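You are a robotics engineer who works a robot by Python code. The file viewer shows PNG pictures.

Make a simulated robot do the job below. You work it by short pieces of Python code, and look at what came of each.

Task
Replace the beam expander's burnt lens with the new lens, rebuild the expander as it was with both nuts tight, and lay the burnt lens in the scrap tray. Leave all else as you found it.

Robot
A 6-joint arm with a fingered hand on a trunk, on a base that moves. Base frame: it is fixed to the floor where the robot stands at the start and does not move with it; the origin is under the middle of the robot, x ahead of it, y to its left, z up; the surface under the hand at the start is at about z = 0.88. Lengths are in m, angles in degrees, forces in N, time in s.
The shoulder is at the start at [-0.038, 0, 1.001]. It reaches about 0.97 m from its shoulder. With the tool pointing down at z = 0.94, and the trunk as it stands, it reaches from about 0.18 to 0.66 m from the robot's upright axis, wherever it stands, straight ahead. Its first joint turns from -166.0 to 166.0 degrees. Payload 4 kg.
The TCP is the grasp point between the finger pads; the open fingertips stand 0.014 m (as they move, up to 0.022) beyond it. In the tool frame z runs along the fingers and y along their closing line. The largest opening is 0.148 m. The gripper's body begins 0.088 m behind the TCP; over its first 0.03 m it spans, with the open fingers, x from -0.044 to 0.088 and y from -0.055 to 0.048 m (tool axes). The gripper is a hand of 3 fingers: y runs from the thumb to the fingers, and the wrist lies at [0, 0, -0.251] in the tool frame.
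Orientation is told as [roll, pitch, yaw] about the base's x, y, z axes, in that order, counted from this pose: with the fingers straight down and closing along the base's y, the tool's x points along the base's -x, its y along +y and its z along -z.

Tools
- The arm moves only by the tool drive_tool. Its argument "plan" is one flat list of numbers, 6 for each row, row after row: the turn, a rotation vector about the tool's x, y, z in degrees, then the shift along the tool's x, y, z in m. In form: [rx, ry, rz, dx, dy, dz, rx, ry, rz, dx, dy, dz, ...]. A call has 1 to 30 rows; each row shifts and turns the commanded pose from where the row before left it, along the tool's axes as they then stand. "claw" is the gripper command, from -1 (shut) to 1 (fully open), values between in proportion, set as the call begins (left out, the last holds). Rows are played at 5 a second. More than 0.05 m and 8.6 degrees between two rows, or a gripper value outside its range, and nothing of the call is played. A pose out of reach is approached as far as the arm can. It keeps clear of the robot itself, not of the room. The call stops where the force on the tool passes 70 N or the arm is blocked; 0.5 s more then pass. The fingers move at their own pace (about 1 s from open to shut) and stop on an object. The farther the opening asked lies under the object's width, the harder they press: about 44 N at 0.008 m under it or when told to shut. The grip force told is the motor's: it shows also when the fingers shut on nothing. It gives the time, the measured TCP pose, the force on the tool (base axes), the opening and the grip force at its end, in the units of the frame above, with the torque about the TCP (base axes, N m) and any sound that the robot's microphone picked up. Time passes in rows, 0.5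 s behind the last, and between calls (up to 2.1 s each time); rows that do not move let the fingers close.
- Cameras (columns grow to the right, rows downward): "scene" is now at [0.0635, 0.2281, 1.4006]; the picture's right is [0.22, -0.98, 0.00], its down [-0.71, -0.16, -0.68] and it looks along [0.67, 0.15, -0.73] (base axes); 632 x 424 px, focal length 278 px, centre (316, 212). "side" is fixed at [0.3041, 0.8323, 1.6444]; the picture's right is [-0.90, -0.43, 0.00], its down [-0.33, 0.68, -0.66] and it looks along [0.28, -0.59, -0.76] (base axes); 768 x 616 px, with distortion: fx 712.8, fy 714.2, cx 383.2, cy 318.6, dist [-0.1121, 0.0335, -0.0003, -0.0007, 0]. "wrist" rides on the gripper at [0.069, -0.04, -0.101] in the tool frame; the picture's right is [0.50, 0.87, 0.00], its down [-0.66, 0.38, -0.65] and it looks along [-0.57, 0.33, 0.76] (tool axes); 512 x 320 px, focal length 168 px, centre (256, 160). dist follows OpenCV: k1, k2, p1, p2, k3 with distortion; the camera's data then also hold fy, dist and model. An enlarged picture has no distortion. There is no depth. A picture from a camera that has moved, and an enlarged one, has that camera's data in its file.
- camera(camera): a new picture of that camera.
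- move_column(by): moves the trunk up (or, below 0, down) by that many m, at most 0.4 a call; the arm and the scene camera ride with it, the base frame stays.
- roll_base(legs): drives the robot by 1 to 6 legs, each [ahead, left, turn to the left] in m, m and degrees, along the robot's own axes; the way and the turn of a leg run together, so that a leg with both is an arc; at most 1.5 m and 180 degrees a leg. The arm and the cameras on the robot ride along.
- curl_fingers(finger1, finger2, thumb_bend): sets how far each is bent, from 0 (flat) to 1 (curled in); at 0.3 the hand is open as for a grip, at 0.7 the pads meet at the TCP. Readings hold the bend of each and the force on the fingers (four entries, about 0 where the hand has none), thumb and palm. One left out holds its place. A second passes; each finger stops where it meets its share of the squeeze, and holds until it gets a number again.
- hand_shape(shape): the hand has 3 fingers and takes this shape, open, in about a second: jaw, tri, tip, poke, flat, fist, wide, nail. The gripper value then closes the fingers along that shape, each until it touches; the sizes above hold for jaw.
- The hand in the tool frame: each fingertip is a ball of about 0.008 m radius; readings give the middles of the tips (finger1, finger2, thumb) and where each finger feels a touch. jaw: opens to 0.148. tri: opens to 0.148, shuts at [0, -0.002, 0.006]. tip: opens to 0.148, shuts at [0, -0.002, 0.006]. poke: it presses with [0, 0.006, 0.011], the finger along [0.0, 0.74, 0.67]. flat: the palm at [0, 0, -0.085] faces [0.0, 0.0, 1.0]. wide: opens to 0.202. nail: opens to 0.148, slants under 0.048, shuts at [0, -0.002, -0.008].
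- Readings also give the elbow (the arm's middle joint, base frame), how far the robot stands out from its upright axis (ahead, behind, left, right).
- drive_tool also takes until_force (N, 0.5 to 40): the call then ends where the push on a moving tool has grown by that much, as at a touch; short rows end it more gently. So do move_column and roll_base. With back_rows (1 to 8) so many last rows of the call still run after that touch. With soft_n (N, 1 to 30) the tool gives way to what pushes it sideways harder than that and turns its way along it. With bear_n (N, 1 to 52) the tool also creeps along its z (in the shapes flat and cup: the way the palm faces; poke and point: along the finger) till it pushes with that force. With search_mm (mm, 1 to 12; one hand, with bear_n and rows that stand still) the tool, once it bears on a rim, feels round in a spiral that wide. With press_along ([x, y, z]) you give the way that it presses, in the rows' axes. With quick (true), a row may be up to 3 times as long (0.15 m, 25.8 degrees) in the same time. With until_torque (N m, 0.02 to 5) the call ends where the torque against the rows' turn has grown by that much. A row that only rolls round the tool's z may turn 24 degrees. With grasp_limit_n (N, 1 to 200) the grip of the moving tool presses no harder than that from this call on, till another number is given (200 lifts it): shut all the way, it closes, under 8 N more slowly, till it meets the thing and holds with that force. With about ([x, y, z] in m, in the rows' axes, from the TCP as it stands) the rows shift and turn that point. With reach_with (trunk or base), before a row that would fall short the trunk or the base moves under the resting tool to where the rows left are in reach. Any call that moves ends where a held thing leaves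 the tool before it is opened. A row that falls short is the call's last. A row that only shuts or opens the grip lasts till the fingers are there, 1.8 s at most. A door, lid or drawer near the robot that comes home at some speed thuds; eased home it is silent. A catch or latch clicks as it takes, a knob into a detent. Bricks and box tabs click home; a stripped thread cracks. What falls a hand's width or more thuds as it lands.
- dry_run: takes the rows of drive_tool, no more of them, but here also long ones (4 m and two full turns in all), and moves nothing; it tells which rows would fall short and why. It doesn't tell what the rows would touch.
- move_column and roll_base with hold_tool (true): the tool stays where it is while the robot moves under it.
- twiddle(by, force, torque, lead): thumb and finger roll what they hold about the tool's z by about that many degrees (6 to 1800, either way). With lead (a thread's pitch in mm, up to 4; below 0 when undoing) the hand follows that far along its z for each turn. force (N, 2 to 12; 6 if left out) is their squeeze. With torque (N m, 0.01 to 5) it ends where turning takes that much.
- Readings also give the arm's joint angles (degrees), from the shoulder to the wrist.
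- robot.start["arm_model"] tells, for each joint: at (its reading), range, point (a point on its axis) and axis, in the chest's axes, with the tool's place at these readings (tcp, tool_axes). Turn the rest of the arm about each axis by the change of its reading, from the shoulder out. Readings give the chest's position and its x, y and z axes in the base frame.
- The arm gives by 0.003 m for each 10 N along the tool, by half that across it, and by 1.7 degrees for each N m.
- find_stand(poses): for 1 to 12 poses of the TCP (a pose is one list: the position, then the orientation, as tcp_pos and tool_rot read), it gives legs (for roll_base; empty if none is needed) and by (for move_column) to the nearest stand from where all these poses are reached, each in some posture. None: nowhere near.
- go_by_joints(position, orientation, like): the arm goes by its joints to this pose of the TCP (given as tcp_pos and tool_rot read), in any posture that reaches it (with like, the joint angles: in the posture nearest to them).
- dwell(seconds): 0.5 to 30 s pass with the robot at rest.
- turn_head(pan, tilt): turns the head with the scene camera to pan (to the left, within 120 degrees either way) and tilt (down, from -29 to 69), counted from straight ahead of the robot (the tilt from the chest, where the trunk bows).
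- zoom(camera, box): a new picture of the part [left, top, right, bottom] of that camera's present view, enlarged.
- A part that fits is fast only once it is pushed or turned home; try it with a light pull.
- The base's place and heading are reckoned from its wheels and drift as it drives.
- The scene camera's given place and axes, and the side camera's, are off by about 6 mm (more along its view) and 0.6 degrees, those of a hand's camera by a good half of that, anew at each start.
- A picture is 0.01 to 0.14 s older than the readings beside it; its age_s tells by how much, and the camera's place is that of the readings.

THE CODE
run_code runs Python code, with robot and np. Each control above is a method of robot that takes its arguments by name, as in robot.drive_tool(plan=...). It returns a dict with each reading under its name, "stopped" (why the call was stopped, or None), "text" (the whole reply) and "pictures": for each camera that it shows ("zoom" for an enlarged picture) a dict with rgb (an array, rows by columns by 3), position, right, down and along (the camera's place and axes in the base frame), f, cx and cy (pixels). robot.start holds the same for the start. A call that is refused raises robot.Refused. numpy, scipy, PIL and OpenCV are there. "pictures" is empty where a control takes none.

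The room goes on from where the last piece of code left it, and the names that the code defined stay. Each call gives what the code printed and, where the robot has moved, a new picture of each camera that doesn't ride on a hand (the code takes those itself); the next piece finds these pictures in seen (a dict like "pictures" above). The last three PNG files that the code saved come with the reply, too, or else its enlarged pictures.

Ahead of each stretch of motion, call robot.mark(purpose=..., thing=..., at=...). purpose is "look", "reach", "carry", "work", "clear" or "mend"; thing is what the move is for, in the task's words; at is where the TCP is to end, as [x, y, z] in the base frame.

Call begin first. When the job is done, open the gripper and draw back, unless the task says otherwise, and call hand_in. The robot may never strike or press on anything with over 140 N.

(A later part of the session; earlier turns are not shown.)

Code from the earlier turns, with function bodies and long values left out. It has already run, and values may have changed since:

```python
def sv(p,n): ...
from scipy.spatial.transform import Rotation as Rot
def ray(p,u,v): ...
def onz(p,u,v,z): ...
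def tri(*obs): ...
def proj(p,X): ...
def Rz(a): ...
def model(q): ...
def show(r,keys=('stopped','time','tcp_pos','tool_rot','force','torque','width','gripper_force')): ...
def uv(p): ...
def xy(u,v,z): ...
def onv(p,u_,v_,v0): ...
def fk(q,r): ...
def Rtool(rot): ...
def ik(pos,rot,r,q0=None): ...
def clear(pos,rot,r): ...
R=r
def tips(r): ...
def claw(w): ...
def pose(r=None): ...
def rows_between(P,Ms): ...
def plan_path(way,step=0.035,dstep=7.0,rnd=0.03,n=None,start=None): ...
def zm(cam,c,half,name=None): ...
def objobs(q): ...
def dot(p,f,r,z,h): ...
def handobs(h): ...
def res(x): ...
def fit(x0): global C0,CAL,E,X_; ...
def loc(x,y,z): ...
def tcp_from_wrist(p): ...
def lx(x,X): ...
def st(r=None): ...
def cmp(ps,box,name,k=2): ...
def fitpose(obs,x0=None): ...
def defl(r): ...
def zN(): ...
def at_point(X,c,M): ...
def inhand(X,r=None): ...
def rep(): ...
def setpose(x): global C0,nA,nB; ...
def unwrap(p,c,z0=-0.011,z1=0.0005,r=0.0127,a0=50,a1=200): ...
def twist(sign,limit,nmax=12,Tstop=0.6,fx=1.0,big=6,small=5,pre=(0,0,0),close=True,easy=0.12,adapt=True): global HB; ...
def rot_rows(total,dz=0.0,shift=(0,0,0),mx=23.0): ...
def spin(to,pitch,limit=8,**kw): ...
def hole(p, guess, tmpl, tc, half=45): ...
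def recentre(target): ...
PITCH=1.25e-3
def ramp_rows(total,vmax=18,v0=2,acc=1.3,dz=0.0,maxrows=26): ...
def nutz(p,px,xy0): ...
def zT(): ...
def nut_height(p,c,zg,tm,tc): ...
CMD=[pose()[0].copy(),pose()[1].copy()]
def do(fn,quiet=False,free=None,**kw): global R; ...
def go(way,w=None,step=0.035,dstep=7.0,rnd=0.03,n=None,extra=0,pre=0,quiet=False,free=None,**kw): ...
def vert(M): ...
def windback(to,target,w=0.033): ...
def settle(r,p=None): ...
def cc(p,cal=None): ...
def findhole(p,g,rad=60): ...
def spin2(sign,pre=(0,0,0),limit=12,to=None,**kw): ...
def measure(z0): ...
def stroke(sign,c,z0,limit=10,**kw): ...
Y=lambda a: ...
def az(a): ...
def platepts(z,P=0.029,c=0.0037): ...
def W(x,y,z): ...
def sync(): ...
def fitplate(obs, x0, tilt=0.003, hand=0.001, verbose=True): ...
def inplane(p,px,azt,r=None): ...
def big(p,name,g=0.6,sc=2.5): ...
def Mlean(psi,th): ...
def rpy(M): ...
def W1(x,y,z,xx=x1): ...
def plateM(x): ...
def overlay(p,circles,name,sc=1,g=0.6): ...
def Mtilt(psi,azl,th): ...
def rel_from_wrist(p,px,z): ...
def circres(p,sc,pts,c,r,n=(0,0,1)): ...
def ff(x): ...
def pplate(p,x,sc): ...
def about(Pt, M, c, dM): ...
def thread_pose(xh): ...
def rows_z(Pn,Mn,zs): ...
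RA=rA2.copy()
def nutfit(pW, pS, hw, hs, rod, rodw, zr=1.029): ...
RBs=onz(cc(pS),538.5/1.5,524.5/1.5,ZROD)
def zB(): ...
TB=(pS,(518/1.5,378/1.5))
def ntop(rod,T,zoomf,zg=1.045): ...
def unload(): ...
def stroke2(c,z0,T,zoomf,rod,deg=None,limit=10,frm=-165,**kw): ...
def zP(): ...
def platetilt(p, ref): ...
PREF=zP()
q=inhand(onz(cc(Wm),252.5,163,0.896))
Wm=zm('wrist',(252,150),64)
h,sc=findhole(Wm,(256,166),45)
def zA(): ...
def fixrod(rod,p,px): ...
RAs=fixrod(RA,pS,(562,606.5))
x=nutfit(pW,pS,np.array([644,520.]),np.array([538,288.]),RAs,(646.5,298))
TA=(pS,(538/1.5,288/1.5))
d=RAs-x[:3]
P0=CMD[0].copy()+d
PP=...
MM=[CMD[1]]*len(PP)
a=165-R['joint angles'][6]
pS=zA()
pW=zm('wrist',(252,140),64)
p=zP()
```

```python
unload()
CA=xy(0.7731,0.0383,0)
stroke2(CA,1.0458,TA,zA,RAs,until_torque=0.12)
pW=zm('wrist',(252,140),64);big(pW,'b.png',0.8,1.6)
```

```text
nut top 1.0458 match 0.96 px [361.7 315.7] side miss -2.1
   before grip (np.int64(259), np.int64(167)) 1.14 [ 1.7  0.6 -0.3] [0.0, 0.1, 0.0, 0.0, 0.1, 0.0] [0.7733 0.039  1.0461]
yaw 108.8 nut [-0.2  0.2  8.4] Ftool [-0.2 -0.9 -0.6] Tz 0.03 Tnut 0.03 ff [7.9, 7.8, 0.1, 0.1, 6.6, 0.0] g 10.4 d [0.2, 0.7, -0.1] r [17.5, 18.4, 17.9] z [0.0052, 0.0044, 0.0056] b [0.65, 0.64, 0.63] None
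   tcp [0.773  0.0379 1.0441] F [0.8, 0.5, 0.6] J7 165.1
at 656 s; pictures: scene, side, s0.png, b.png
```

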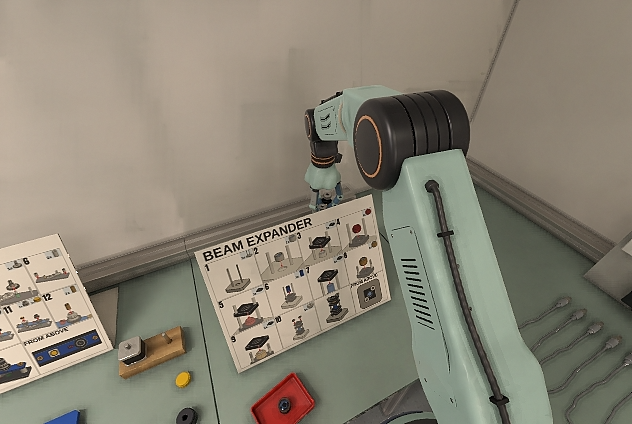

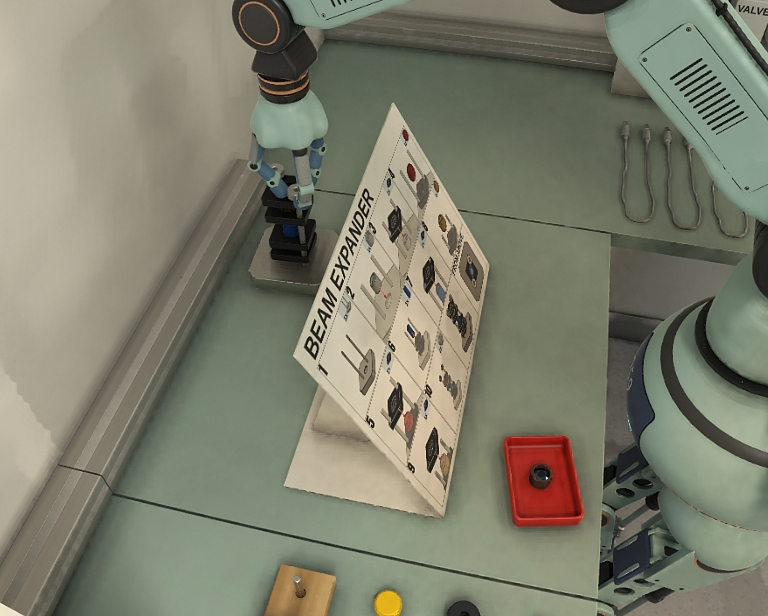

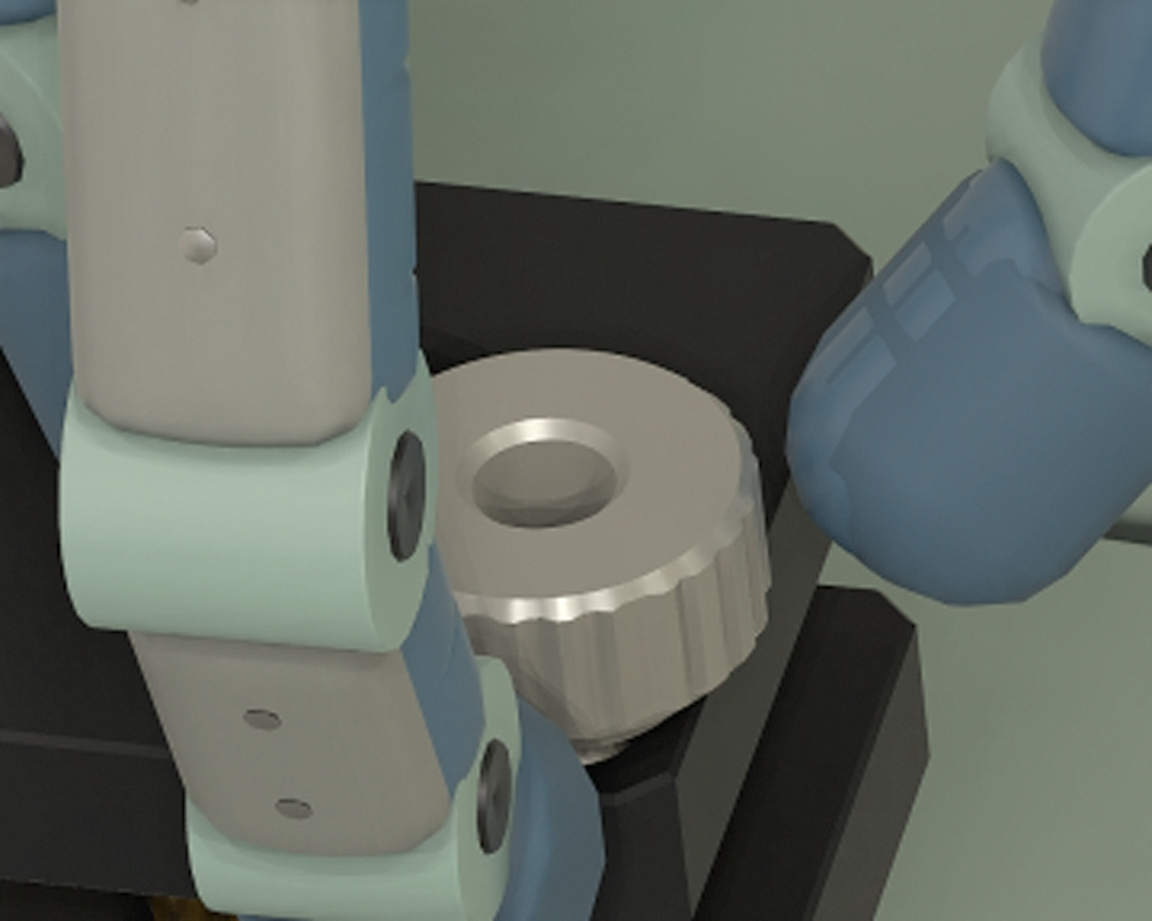

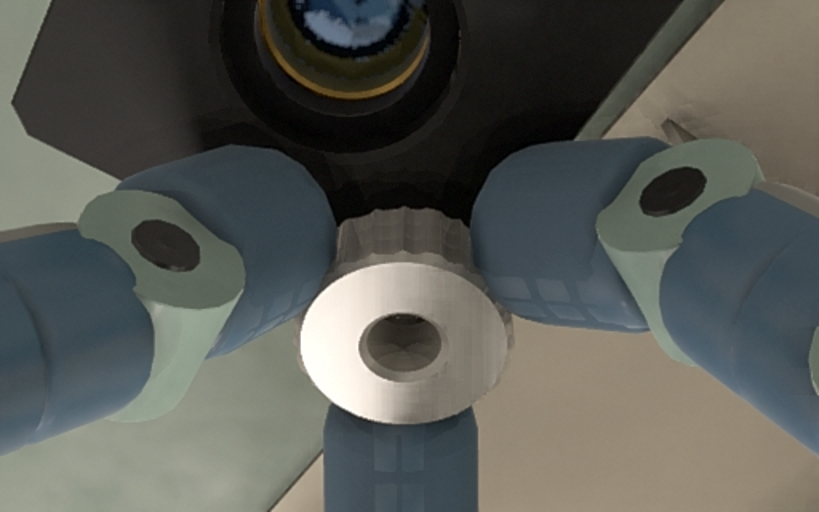

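```python
unload()
CA=xy(0.7729,0.0381,0)
stroke2(CA,1.0449,TA,zA,RAs,until_torque=0.12)
pW=zm('wrist',(252,140),64);big(pW,'b.png',0.8,1.6)
```

```text
nut top 1.04465 match 0.95 px [362.7 325.7] side miss -2.3
   before grip (np.int64(256), np.int64(167)) 1.15 [1.1 0.3 0.3] [0.0, 0.0, 0.1, 0.0, 0.0, 0.0] [0.7728 0.0379 1.0458]
yaw 108.3 nut [ 0.1 -0.3  9.1] Ftool [ 0.2 -0.3  0.6] Tz 0.01 Tnut 0.01 ff [4.4, 5.9, 0.0, 0.0, 5.0, 0.0] g 6.5 d [-0.3, 0.9, -1.0] r [19.0, 18.9, 19.2] z [0.0053, 0.0057, 0.0047] b [0.65, 0.64, 0.63] None
   tcp [0.7724 0.0382 1.0448] F [0.4, -0.1, -0.6] J7 165.4
at 666 s; pictures: scene, side, s0.png, b.png
```

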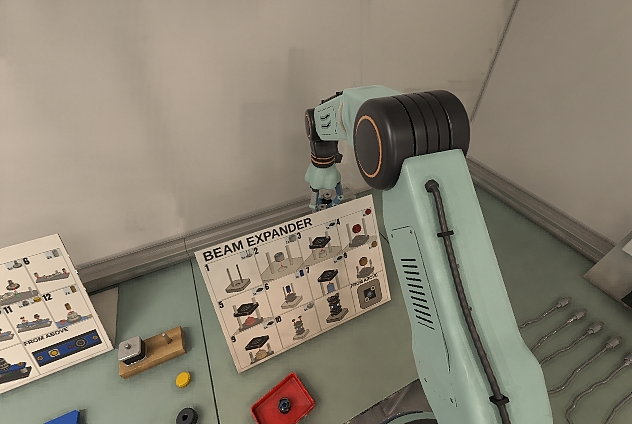

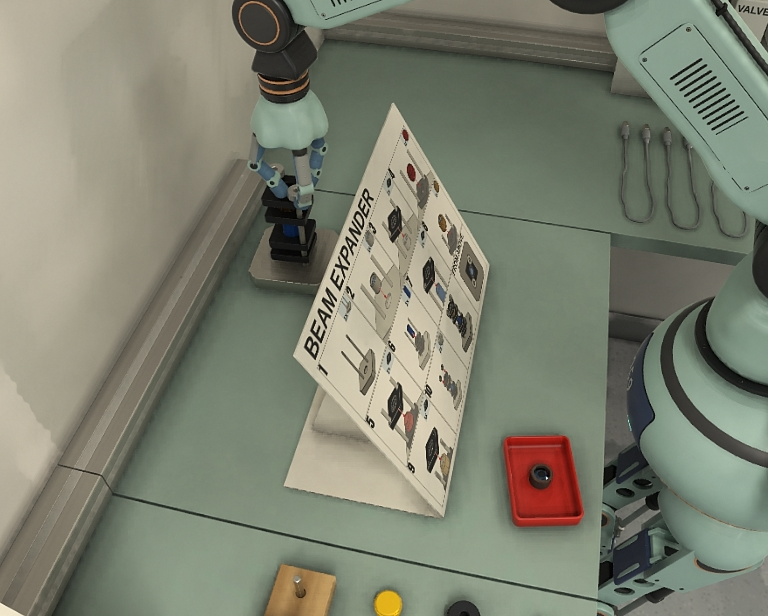

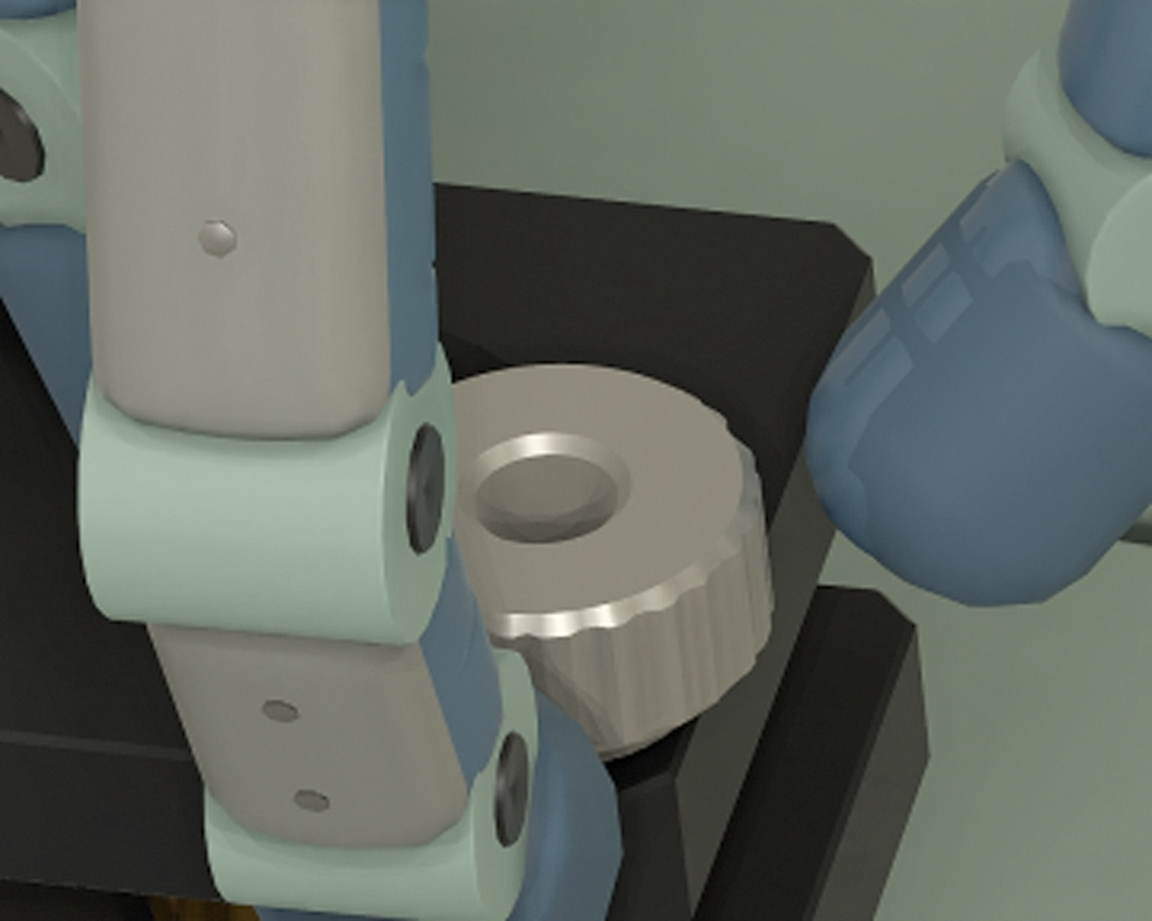

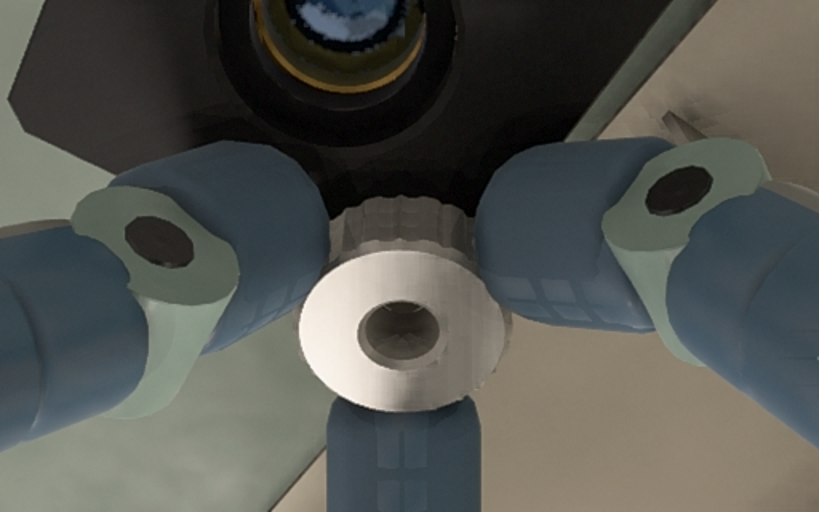

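```python
unload()
stroke2(CA,1.0434,TA,zA,RAs,deg=160,limit=16,until_torque=0.1)
st()
pS=zA();big(pS,'a.png',0.8,1.2)
z,p=ntop(RAs,TA,zA,1.043)
p=zP(); platetilt(p,PREF);big(p,'b.png',0.8,1.2)
```

```text
nut top 1.04355 match 0.95 px [364.7 335.6] side miss -1.5
   before grip (np.int64(259), np.int64(172)) 1.21 [ 0.6  1.2 -0.2] [0.0, 0.0, 0.0, 0.0, 0.0, 0.0] [0.774  0.0378 1.0438]
yaw -81.2 nut [0.1 0.2 7. ] Ftool [ 2.4 -2.2  0.4] Tz 0.02 Tnut 0.02 ff [12.4, 11.0, 0.0, 0.0, 11.9, 0.1] g 16.0 d [-1.3, -0.1, 0.5] r [17.9, 18.4, 17.4] z [0.0042, 0.0035, 0.0037] b [0.65, 0.65, 0.63] None
   tcp [0.7726 0.038  1.0427] F [-2.5, 2.0, -0.4] J7 -5.1
stop None | t 674.9 | uvz [0.7726 0.038  1.0427] rot [  0.   -0.1 -81.2] F [-2.5, 2.0, -0.4] T [-0.01, 0.01, 0.02] w 0.0273 g 16.0 ff [12.4, 11.0, 0.0, 0.0, 11.9, 0.1] bend [0.65, 0.65, 0.63] tips [[0.0161, 0.0078, 0.0042], [-0.0159, 0.0093, 0.0035], [0.0005, -0.0174, 0.0037]] J [9.0, 38.4, 0.0, 74.6, 0.6, 62.8, -5.1] chest [0.1423 0.1312 1.1692]
   > touch: [[0.0122, 0.0066, 0.004], [-0.0114, 0.0072, 0.0041], [0.0002, -0.0112, 0.0039]]
   nut top 1.04295 match 0.98 px [364.7 340.6] side miss -2.2
   plate (right mm, up mm, match) {'farleft': (0.04, 0.02, 0.99), 'nearleft': (0.0, 0.02, 0.99), 'nearright': (0.01, 0.0, 1.0), 'recess': (-0.09, -0.05, -0.01), 'p3': (0.01, 0.01, 1.0)}
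at 675 s; pictures: scene, side, s0.png, a.png, b.png
```

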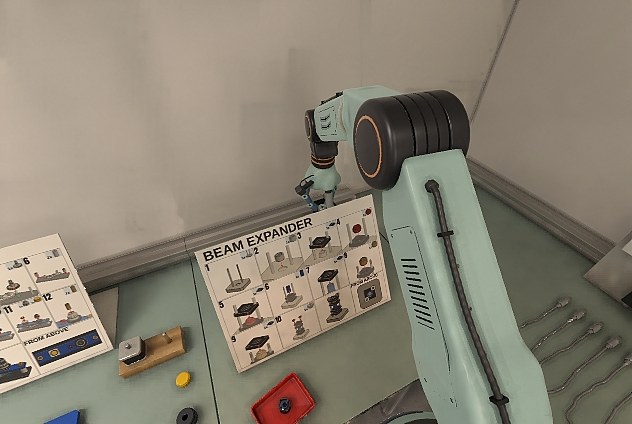

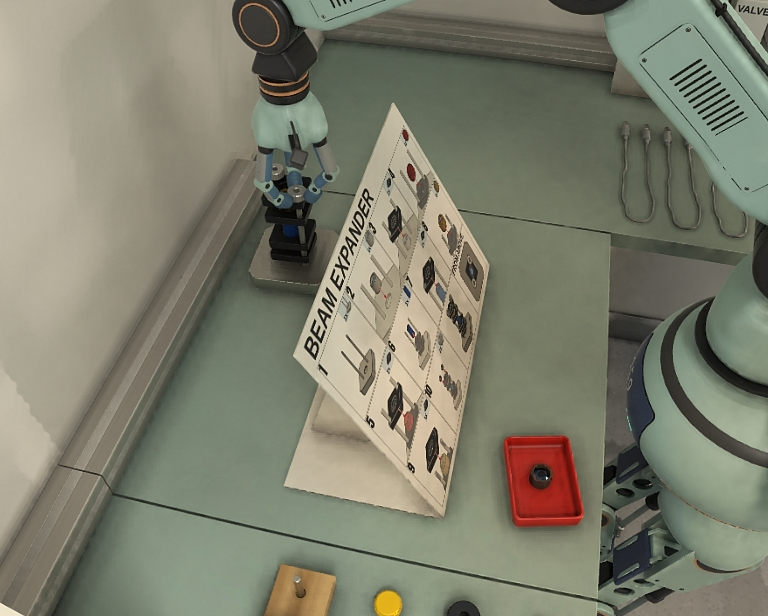

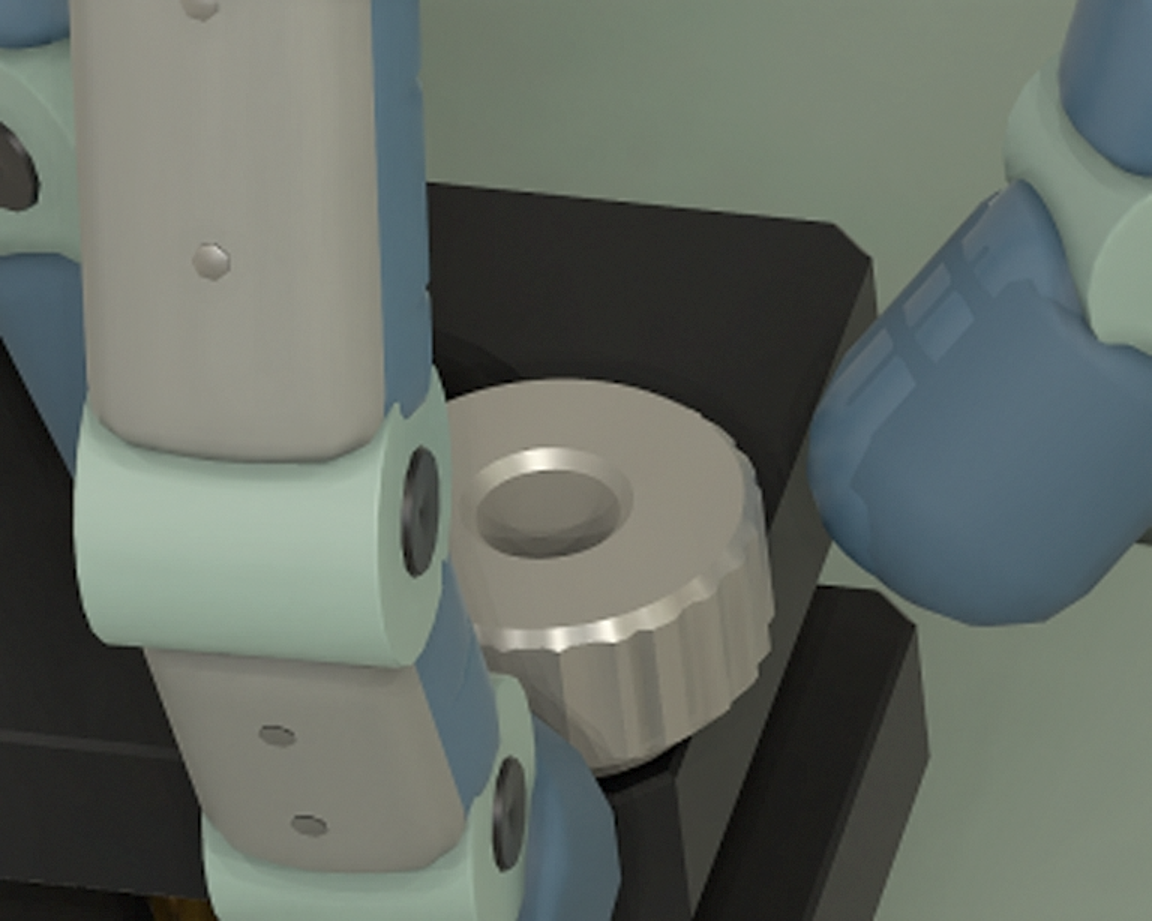

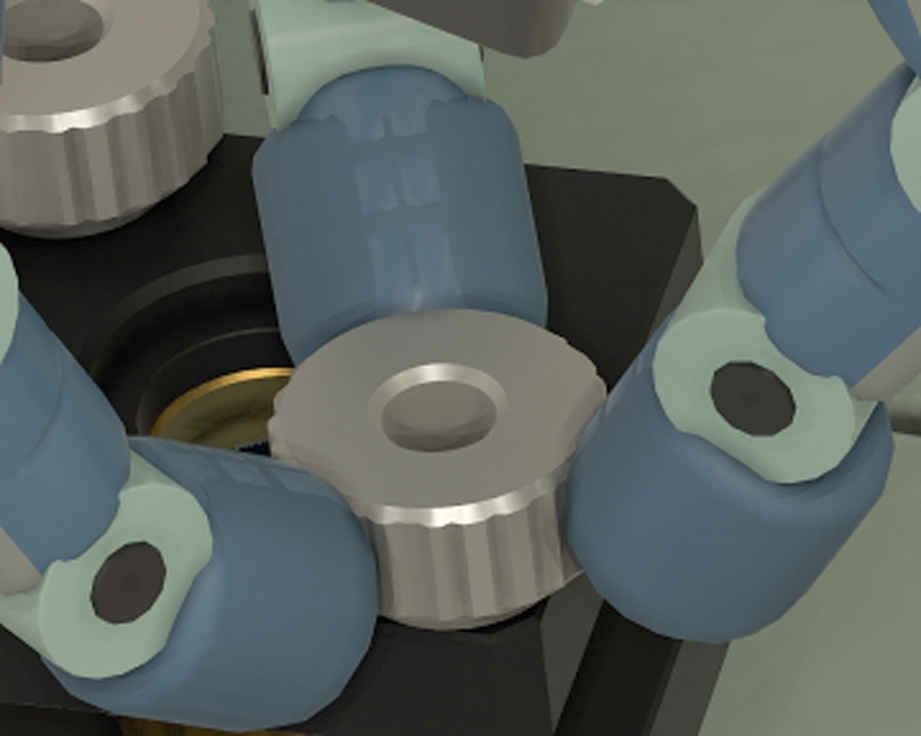

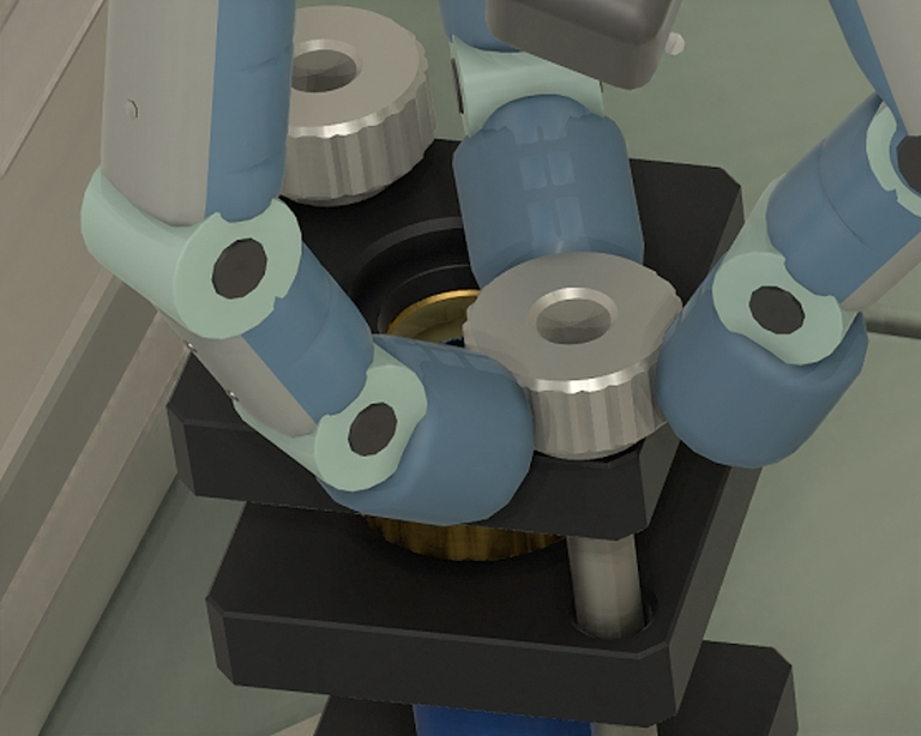

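```python
HB=[]
def tstep(a,lim,fx=0.0,zf=None,show=True,dz0=0.0,still=0):
    P,M=pose();F=M.T@np.array(R.get('mean force',R['force']));d=-np.array(defl(R)[0][:2])
    dy=np.clip(0.12*F[1]-0.12*(d[0]-d[1]),-0.6,0.6)*1e-3
    dx=np.clip(0.12*(F[0]+fx),-0.6,0.6)*1e-3
    dz=(np.clip(0.12*F[2],-0.5,0.5)*1e-3 if abs(F[2])>2 else 0)+dz0
    do('drive_tool',quiet=True,plan=[0,0,a,dx,dy,dz]+[0.0]*6*still,grasp_limit_n=lim)
    d,r=defl(R);P,M=pose()
    print('J7',R['joint angles'][6],'T',R['torque'][2],'Ft',(M.T@np.array(R['force'])).round(1),'ff',R['finger forces'][:2],R['finger forces'][4],'g',R['gripper_force'],'d',d,'r',r,'tz',[round(t[2]*1000,1) for t in R['fingertips']],'z',round(P[2],4),R['stopped'] or '', [l for l in R['text'].split('\n') if 'sound' in l or 'hear' in l])
    if zf: HB.append((R,zf()))
    return R['torque'][2]
for i in range(8):
    T=tstep(8,18,zf=zA)
    if T>0.12: break
p=zP(); platetilt(p,PREF);big(p,'b.png',0.8,1.2)
```

```text
J7 2.7 T 0.04 Ft [ 2.8 -2.4  0.7] ff [13.1, 12.7] 13.5 g 18.0 d [-0.2, -0.1, 0.5] r [17.9, 18.4, 17.4] tz [3.5, 3.5, 3.7] z 1.043  []
J7 10.8 T 0.06 Ft [ 2.2 -1.9 -0.1] ff [13.5, 13.3] 13.1 g 18.2 d [-0.2, -0.1, 0.5] r [17.9, 18.4, 17.4] tz [3.5, 3.5, 3.7] z 1.0424  []
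J7 18.8 T 0.06 Ft [ 1.4  0.  -0.5] ff [11.5, 12.2] 11.0 g 12.7 d [-0.2, -0.1, 0.5] r [17.9, 18.4, 17.4] tz [3.5, 3.5, 3.7] z 1.0424  []
J7 26.7 T 0.05 Ft [ 2.4 -0.9  0.7] ff [13.1, 12.7] 11.5 g 18.1 d [-0.2, -0.1, 0.5] r [17.9, 18.4, 17.4] tz [3.5, 3.5, 3.7] z 1.0421  []
J7 34.8 T 0.03 Ft [ 0.6 -0.6  0.4] ff [9.4, 10.0] 7.8 g 12.6 d [-0.2, 0.7, 0.5] r [17.9, 19.2, 17.4] tz [3.5, 4.2, 3.7] z 1.0424  []
J7 43.0 T -0.02 Ft [ 1.1  0.1 -0.2] ff [9.3, 9.5] 7.3 g 12.8 d [-0.2, 0.7, -0.2] r [17.9, 19.2, 17.7] tz [3.5, 4.2, 4.1] z 1.0426  []
J7 50.9 T 0.05 Ft [-0.4 -0.6 -0.3] ff [8.8, 9.7] 7.4 g 12.3 d [-0.2, 0.3, 0.3] r [17.9, 19.5, 16.7] tz [3.5, 5.3, 4.4] z 1.0431  []
J7 59.1 T -0.01 Ft [-1.  -0.5  0.1] ff [8.9, 9.6] 7.3 g 12.7 d [-0.2, 0.3, 0.3] r [17.9, 19.5, 16.7] tz [3.5, 5.3, 4.4] z 1.043  []
   plate (right mm, up mm, match) {'farleft': (0.0, 0.01, 1.0), 'nearleft': (-0.01, -1.0, 0.52), 'nearright': (26.58, 0.53, 0.42), 'recess': (18.09, 6.1, -0.03), 'p3': (0.0, 0.01, 1.0)}
at 680 s; pictures: scene, side, b.png
```

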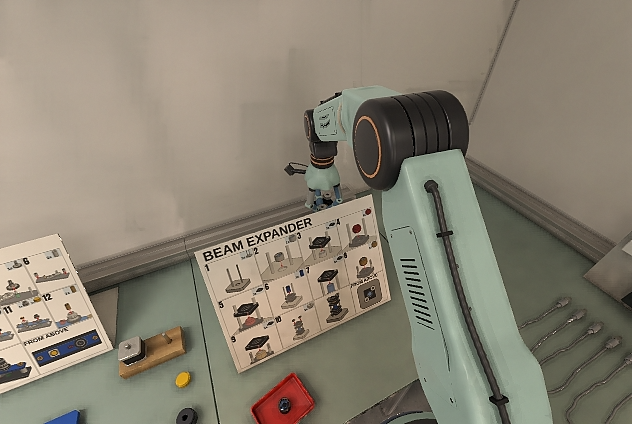

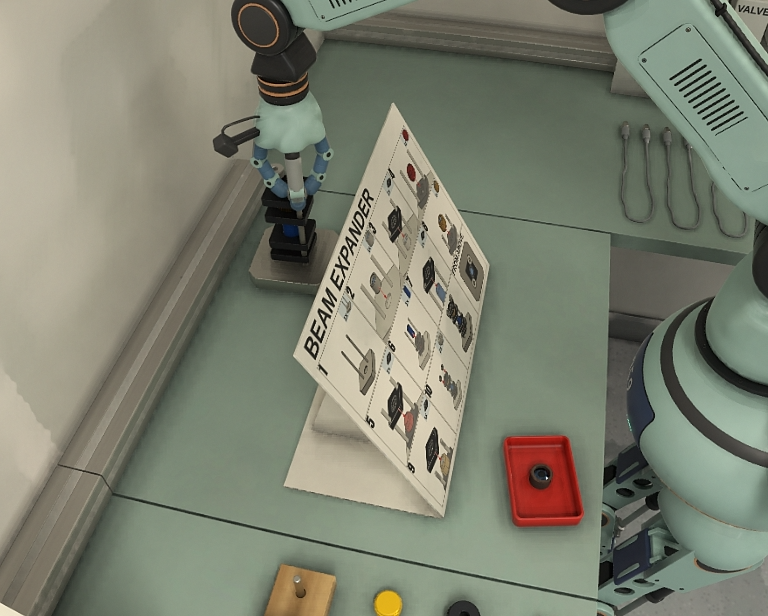

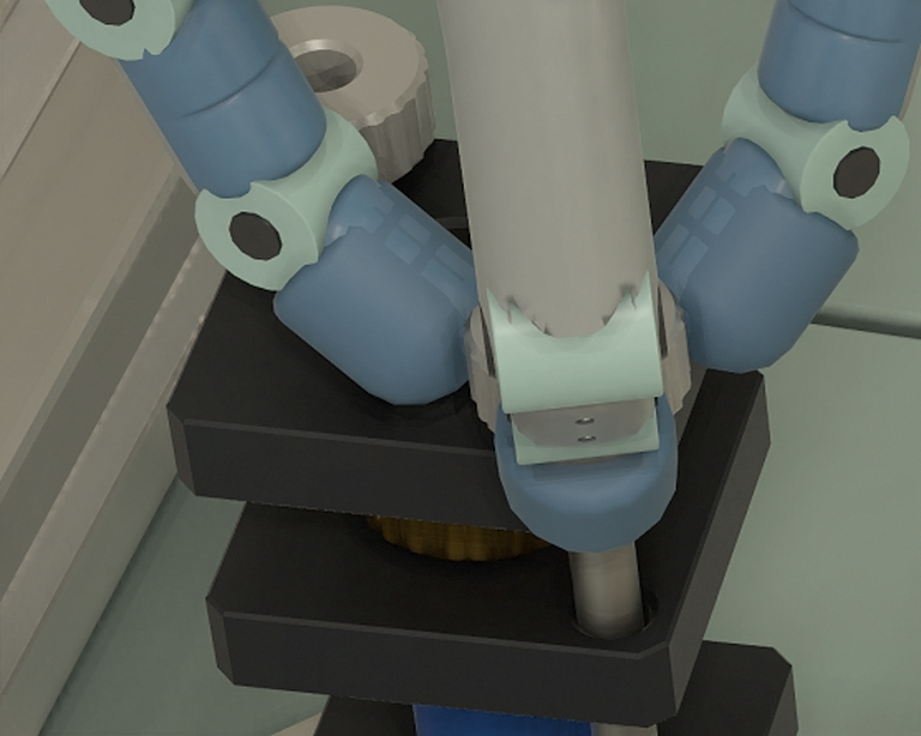

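```python
a=118-R['joint angles'][6]
do('drive_tool',plan=ramp_rows(a,vmax=8,v0=4,dz=PITCH*a/360),grasp_limit_n=18,until_torque=0.12);rep()
pS=zA();big(pS,'a.png',0.8,1.2)
z,p=ntop(RAs,TA,zA,1.043)
p=zP(); platetilt(p,PREF);big(p,'b.png',0.8,1.2)
```

```text
stop None | t 682.3 | uvz [0.7731 0.0393 1.0423] rot [ -0.1  -0.1 156.2] F [1.6, -2.0, 0.6] T [0.03, 0.01, 0.04] w 0.0268 g 18.0 ff [15.0, 13.6, 0.0, 0.1, 11.8, 0.0] bend [0.65, 0.65, 0.63] tips [[0.0156, 0.0088, 0.0035], [-0.0163, 0.0094, 0.0036], [0.0003, -0.0167, 0.0044]] J [9.0, 38.5, 0.0, 74.4, 0.9, 63.1, 117.6] chest [0.1432 0.132  1.1689]
   > touch: [[0.0114, 0.0071, 0.0041], [-0.0106, 0.0075, 0.0035], [-0.001, -0.0117, 0.0037]]
yaw 156.2 nut [0.5 1.2 6.6] Ftool [ 2.3  1.2 -0.6] Tz 0.04 Tnut 0.04 ff [15.0, 13.6, 0.0, 0.1, 11.8, 0.0] g 18.0 d [-0.2, 0.0, 0.3] r [17.9, 18.8, 16.7] z [0.0035, 0.0036, 0.0044] b [0.65, 0.65, 0.63] None
   nut top 1.04255 match 0.99 px [365.7 344.2] side miss -1.6
   plate (right mm, up mm, match) {'farleft': (0.49, -0.12, 0.97), 'nearleft': (0.67, 0.28, 0.85), 'nearright': (0.02, 0.43, 1.0), 'recess': (-6.53, -0.39, 0.04), 'p3': (0.02, -0.01, 1.0)}
at 682 s; pictures: scene, side, a.png, b.png
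```

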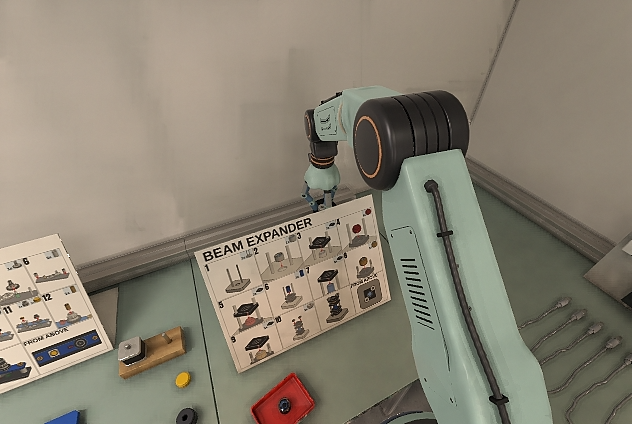

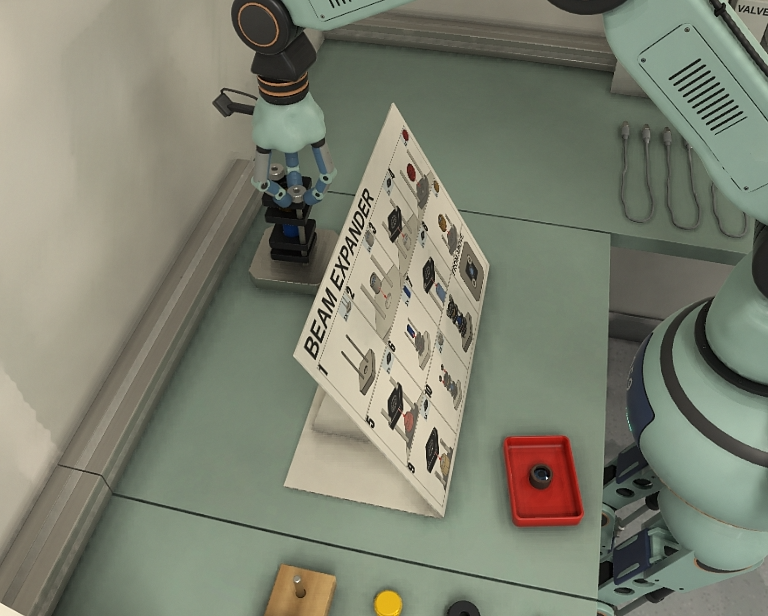

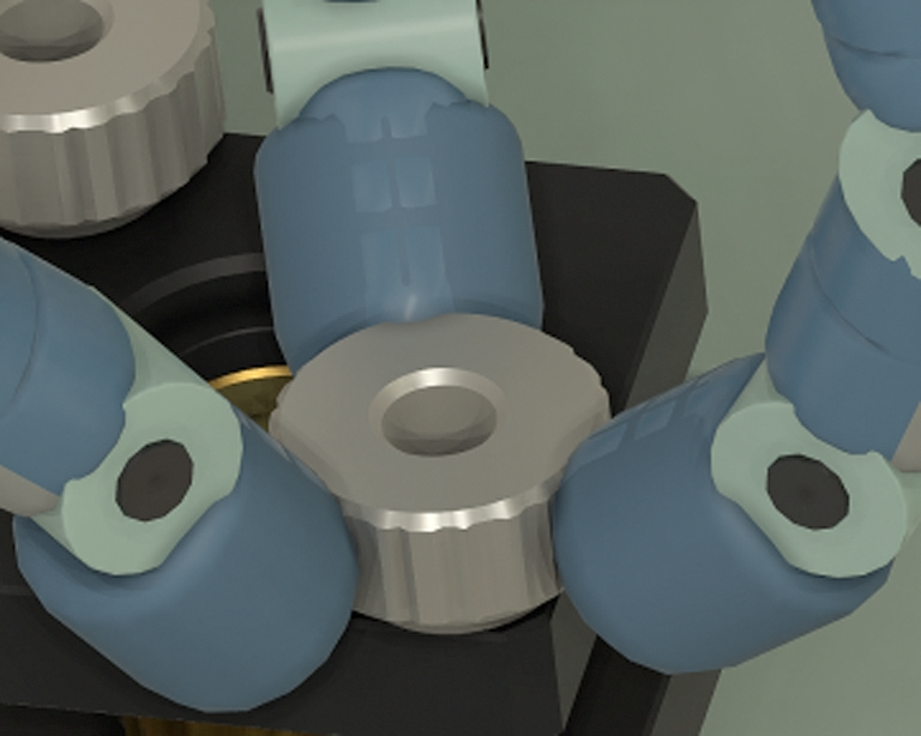

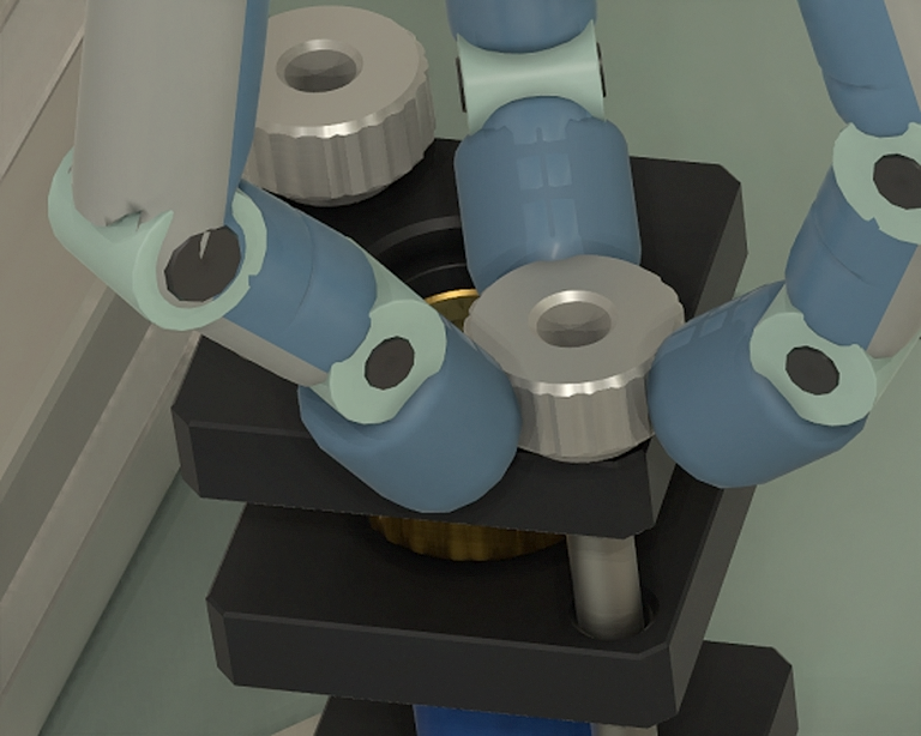

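```python
for i in range(6):
    T=tstep(8,20,zf=zA,dz0=-0.0001)
    if T>0.12: break
p=zP(); platetilt(p,PREF);big(p,'b.png',0.8,1.2)
```

```text
J7 125.4 T 0.05 Ft [ 2.2 -3.  -0. ] ff [15.4, 14.7] 14.3 g 20.3 d [-0.2, 0.0, 0.3] r [17.9, 18.8, 16.7] tz [3.5, 3.6, 4.4] z 1.0425  []
J7 133.6 T 0.03 Ft [ 2.7 -1.5 -0.3] ff [15.7, 14.7] 13.9 g 19.8 d [-0.2, 0.0, 0.3] r [17.9, 18.8, 16.7] tz [3.5, 3.6, 4.4] z 1.0427  []
J7 141.9 T 0.01 Ft [ 2.2 -1.8  0. ] ff [11.7, 11.1] 9.8 g 14.8 d [-0.2, 0.2, 0.3] r [17.9, 18.0, 16.7] tz [3.5, 4.4, 4.4] z 1.0432  []
J7 149.5 T 0.03 Ft [ 1.5 -0.1  1.7] ff [10.7, 10.3] 8.3 g 17.5 d [0.5, 0.2, 0.3] r [19.5, 18.0, 16.7] tz [3.9, 4.4, 4.4] z 1.0432  []
J7 157.3 T 0.06 Ft [1.2 0.4 2.3] ff [11.8, 11.0] 8.9 g 19.6 d [-0.4, 0.3, 0.3] r [18.5, 18.1, 16.7] tz [3.6, 3.7, 4.4] z 1.0434  []
J7 165.3 T 0.0 Ft [ 1.5 -0.6  0.9] ff [12.2, 11.6] 9.0 g 13.9 d [-0.4, 0.3, 0.3] r [18.5, 18.1, 16.7] tz [3.6, 3.7, 4.4] z 1.0433  []
   plate (right mm, up mm, match) {'farleft': (0.6, -0.05, 0.96), 'nearleft': (0.14, -3.14, 0.41), 'nearright': (0.83, -0.38, -0.4), 'recess': (-1.52, 3.7, 0.41), 'p3': (0.08, -0.08, 1.0)}
at 687 s; pictures: scene, side, b.png
```

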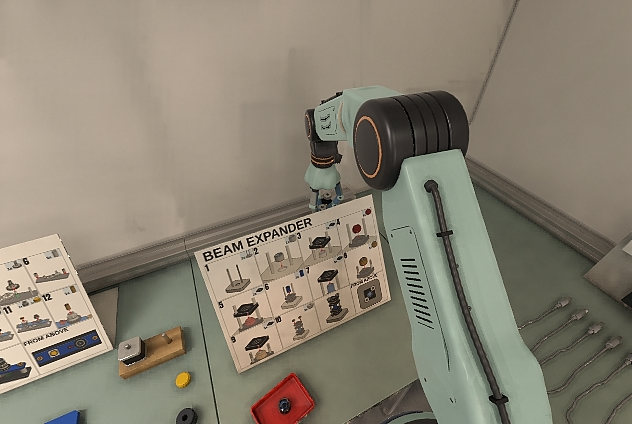

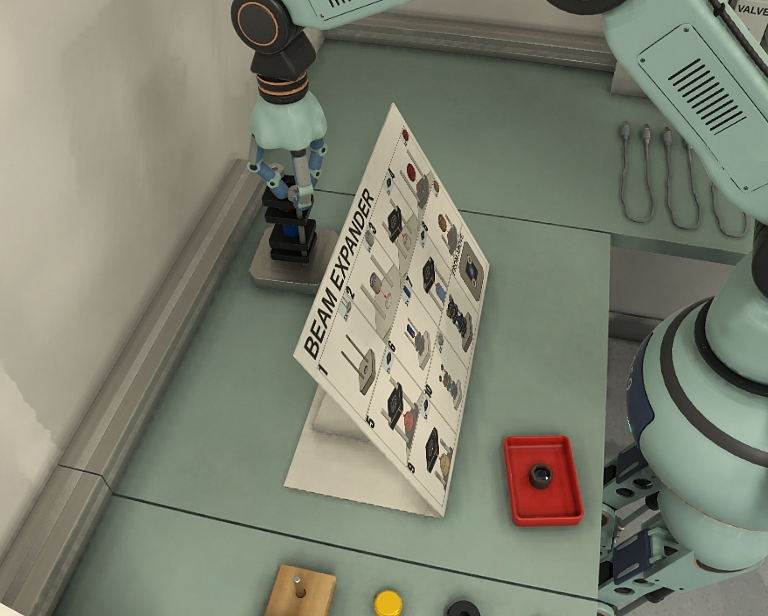

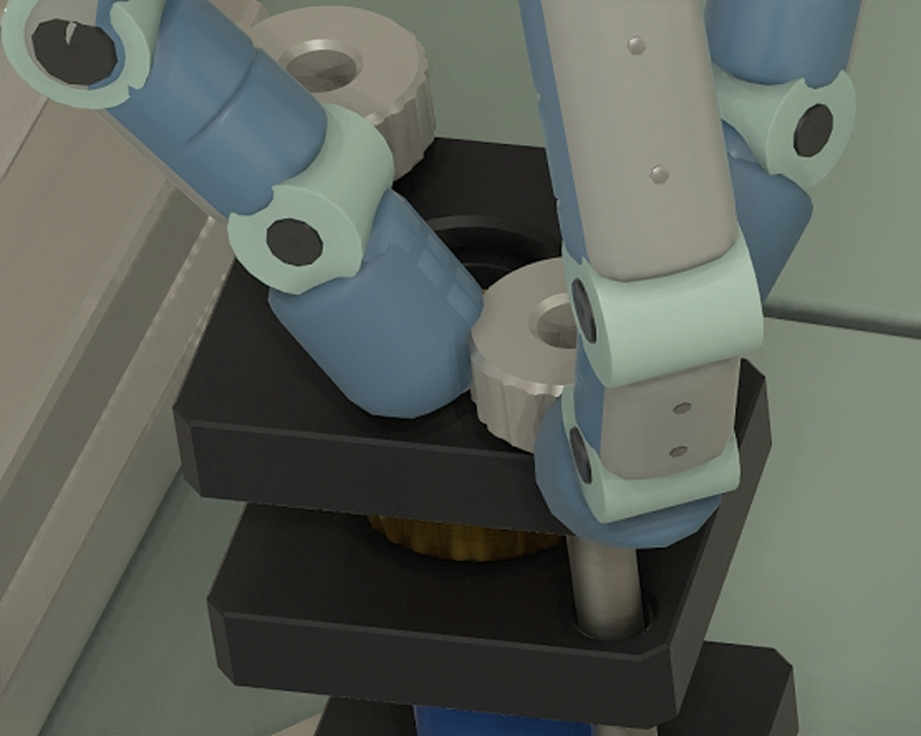

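```python
def hop(to,target,w=0.036,zup=1.063,still=3):
    a=to-R['joint angles'][6];n=max(11,int(np.ceil(abs(a)/22.5))+2)
    wt=np.ones(n);wt[0]=wt[-1]=0.4;wt[1]=wt[-2]=0.8;c=np.r_[0,np.cumsum(wt)/wt.sum()]
    P0,M0=CMD[0].copy(),CMD[1].copy();Mv=vert(M0);rv=Rot.from_matrix(Mv@M0.T).as_rotvec()
    ss=lambda t:(lambda u:u*u*(3-2*u))(np.clip(t,0,1))
    target=np.array(target);PP=[];MM=[]
    for i,k in enumerate(c):
        t=i/n;p=P0+(target-P0)*ss((t-0.2)/0.52);up=ss(t/0.27)*ss((1-t)/0.3)
        p[2]=p[2]+(zup-p[2])*up;PP.append(p);MM.append(Rot.from_rotvec(rv*k).as_matrix()@M0@Rz(a*k))
    return PP,MM,[0.0]*6*still+rows_between(PP,MM)
unload()
CB=xy(0.8177,-0.0004,0)
PP,MM,plan=hop(-125,np.r_[CB[:2],1.0434])
for p in PP: print(uv(p))
print(np.array(plan).reshape(-1,6).round(4))
print(robot.dry_run(plan=plan)['text'])
```

```text
[0.7735 0.0398 1.0435]
[0.7735 0.0398 1.0465]
[0.7735 0.0398 1.0531]
[0.7735 0.0398 1.0598]
[0.7755 0.0379 1.063 ]
[0.7807 0.0332 1.063 ]
[0.7881 0.0265 1.063 ]
[0.7964 0.0189 1.063 ]
[0.8047 0.0114 1.063 ]
[0.8117 0.005  1.063 ]
[0.8164 0.0008 1.063 ]
[ 0.8177 -0.0004  1.0623]
[ 0.8177 -0.0004  1.0579]
[ 0.8177 -0.0004  1.0516]
[ 0.8177 -0.0004  1.0459]
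[ 0.8177 -0.0004  1.0434]
[[  0.       0.       0.       0.       0.       0.    ]
 [  0.       0.       0.       0.       0.       0.    ]
 [  0.       0.       0.       0.       0.       0.    ]
 [  0.0006   0.0003  -8.6657  -0.       0.      -0.003 ]
 [  0.0011   0.0008 -17.3313  -0.       0.      -0.0066]
 [  0.001    0.0014 -21.6642  -0.       0.      -0.0067]
 [  0.0004   0.0017 -21.6642   0.0027   0.0002  -0.0032]
 [ -0.0003   0.0017 -21.6642   0.0063   0.0032  -0.    ]
 [ -0.0009   0.0015 -21.6642   0.0066   0.0074  -0.    ]
 [ -0.0014   0.0011 -21.6642   0.0039   0.0106  -0.    ]
 [ -0.0017   0.0005 -21.6642  -0.0003   0.0111  -0.    ]
 [ -0.0017  -0.0002 -21.6642  -0.0038   0.0087  -0.    ]
 [ -0.0016  -0.0008 -21.6642  -0.0045   0.0045  -0.    ]
 [ -0.0012  -0.0013 -21.6642  -0.0016   0.0007   0.0007]
 [ -0.0006  -0.0016 -21.6642  -0.       0.       0.0044]
 [  0.0001  -0.0017 -21.6642  -0.       0.       0.0063]
 [  0.0005  -0.0013 -17.3313  -0.      -0.       0.0057]
 [  0.0004  -0.0006  -8.6657  -0.      -0.       0.0025]]
every row is in reach
fingertips at the last pose, as now bent (base frame): [[0.779, 0.18, 1.04], [0.804, 0.2, 1.04], [0.808, 0.17, 1.04]]
at 687 s; pictures: scene, side
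```

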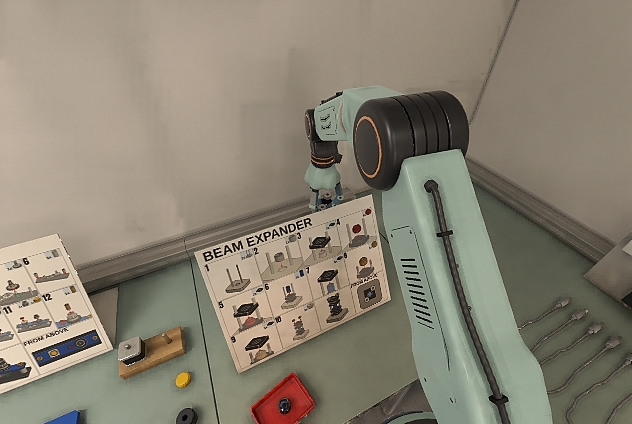

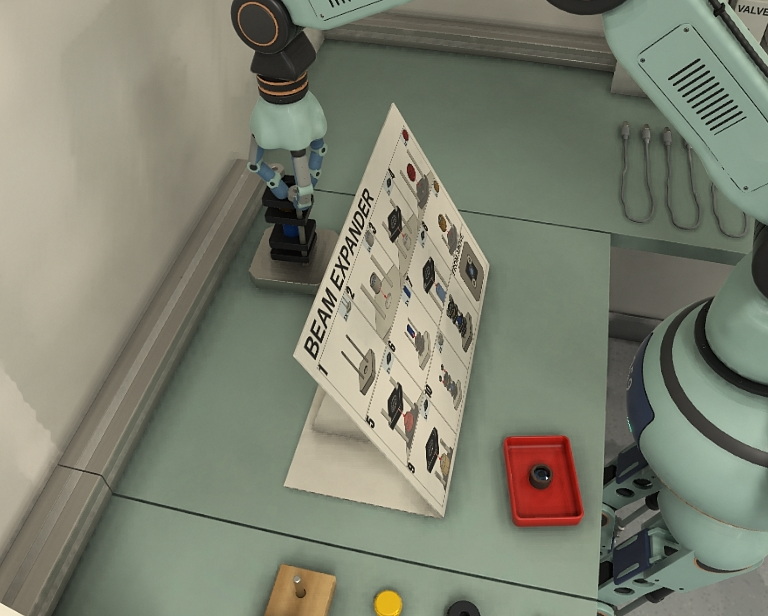

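```python
NUT=RBs.copy()
robot.mark(purpose='reach',thing='first nut',at=[float(x) for x in np.r_[CB[:2],1.0434]])
do('drive_tool',plan=plan,claw=claw(0.036))
zb,p=ntop(RBs,TB,zB,1.043);big(p,'a.png',0.8,1.2)
za,p=ntop(RAs,TA,zA,1.043);big(p,'c.png',0.8,1.2)
p=zP(); platetilt(p,PREF);big(p,'b.png',0.8,1.2)
Wm=zm('wrist',(252,150),64);h,sc=findhole(Wm,(256,166),35);q=inhand(onz(cc(Wm),*h,1.0436));print(h,sc,q*1000)
```

```text
Traceback (most recent call last):
  File "code184", line 3, in <module>
    do('drive_tool',plan=plan,claw=claw(0.036))
    ~~^^^^^^^^^^^^^^^^^^^^^^^^^^^^^^^^^^^^^^^^^
  File "code75", line 7, in do
    R=settle(getattr(robot,fn)(**kw));LOG.append(R);P,M=pose()
             ~~~~~~~~~~~~~~~~~^^^^^^
Refused: row 4 steps farther than a row can; nothing moved
at 687 s; pictures: scene, side
```

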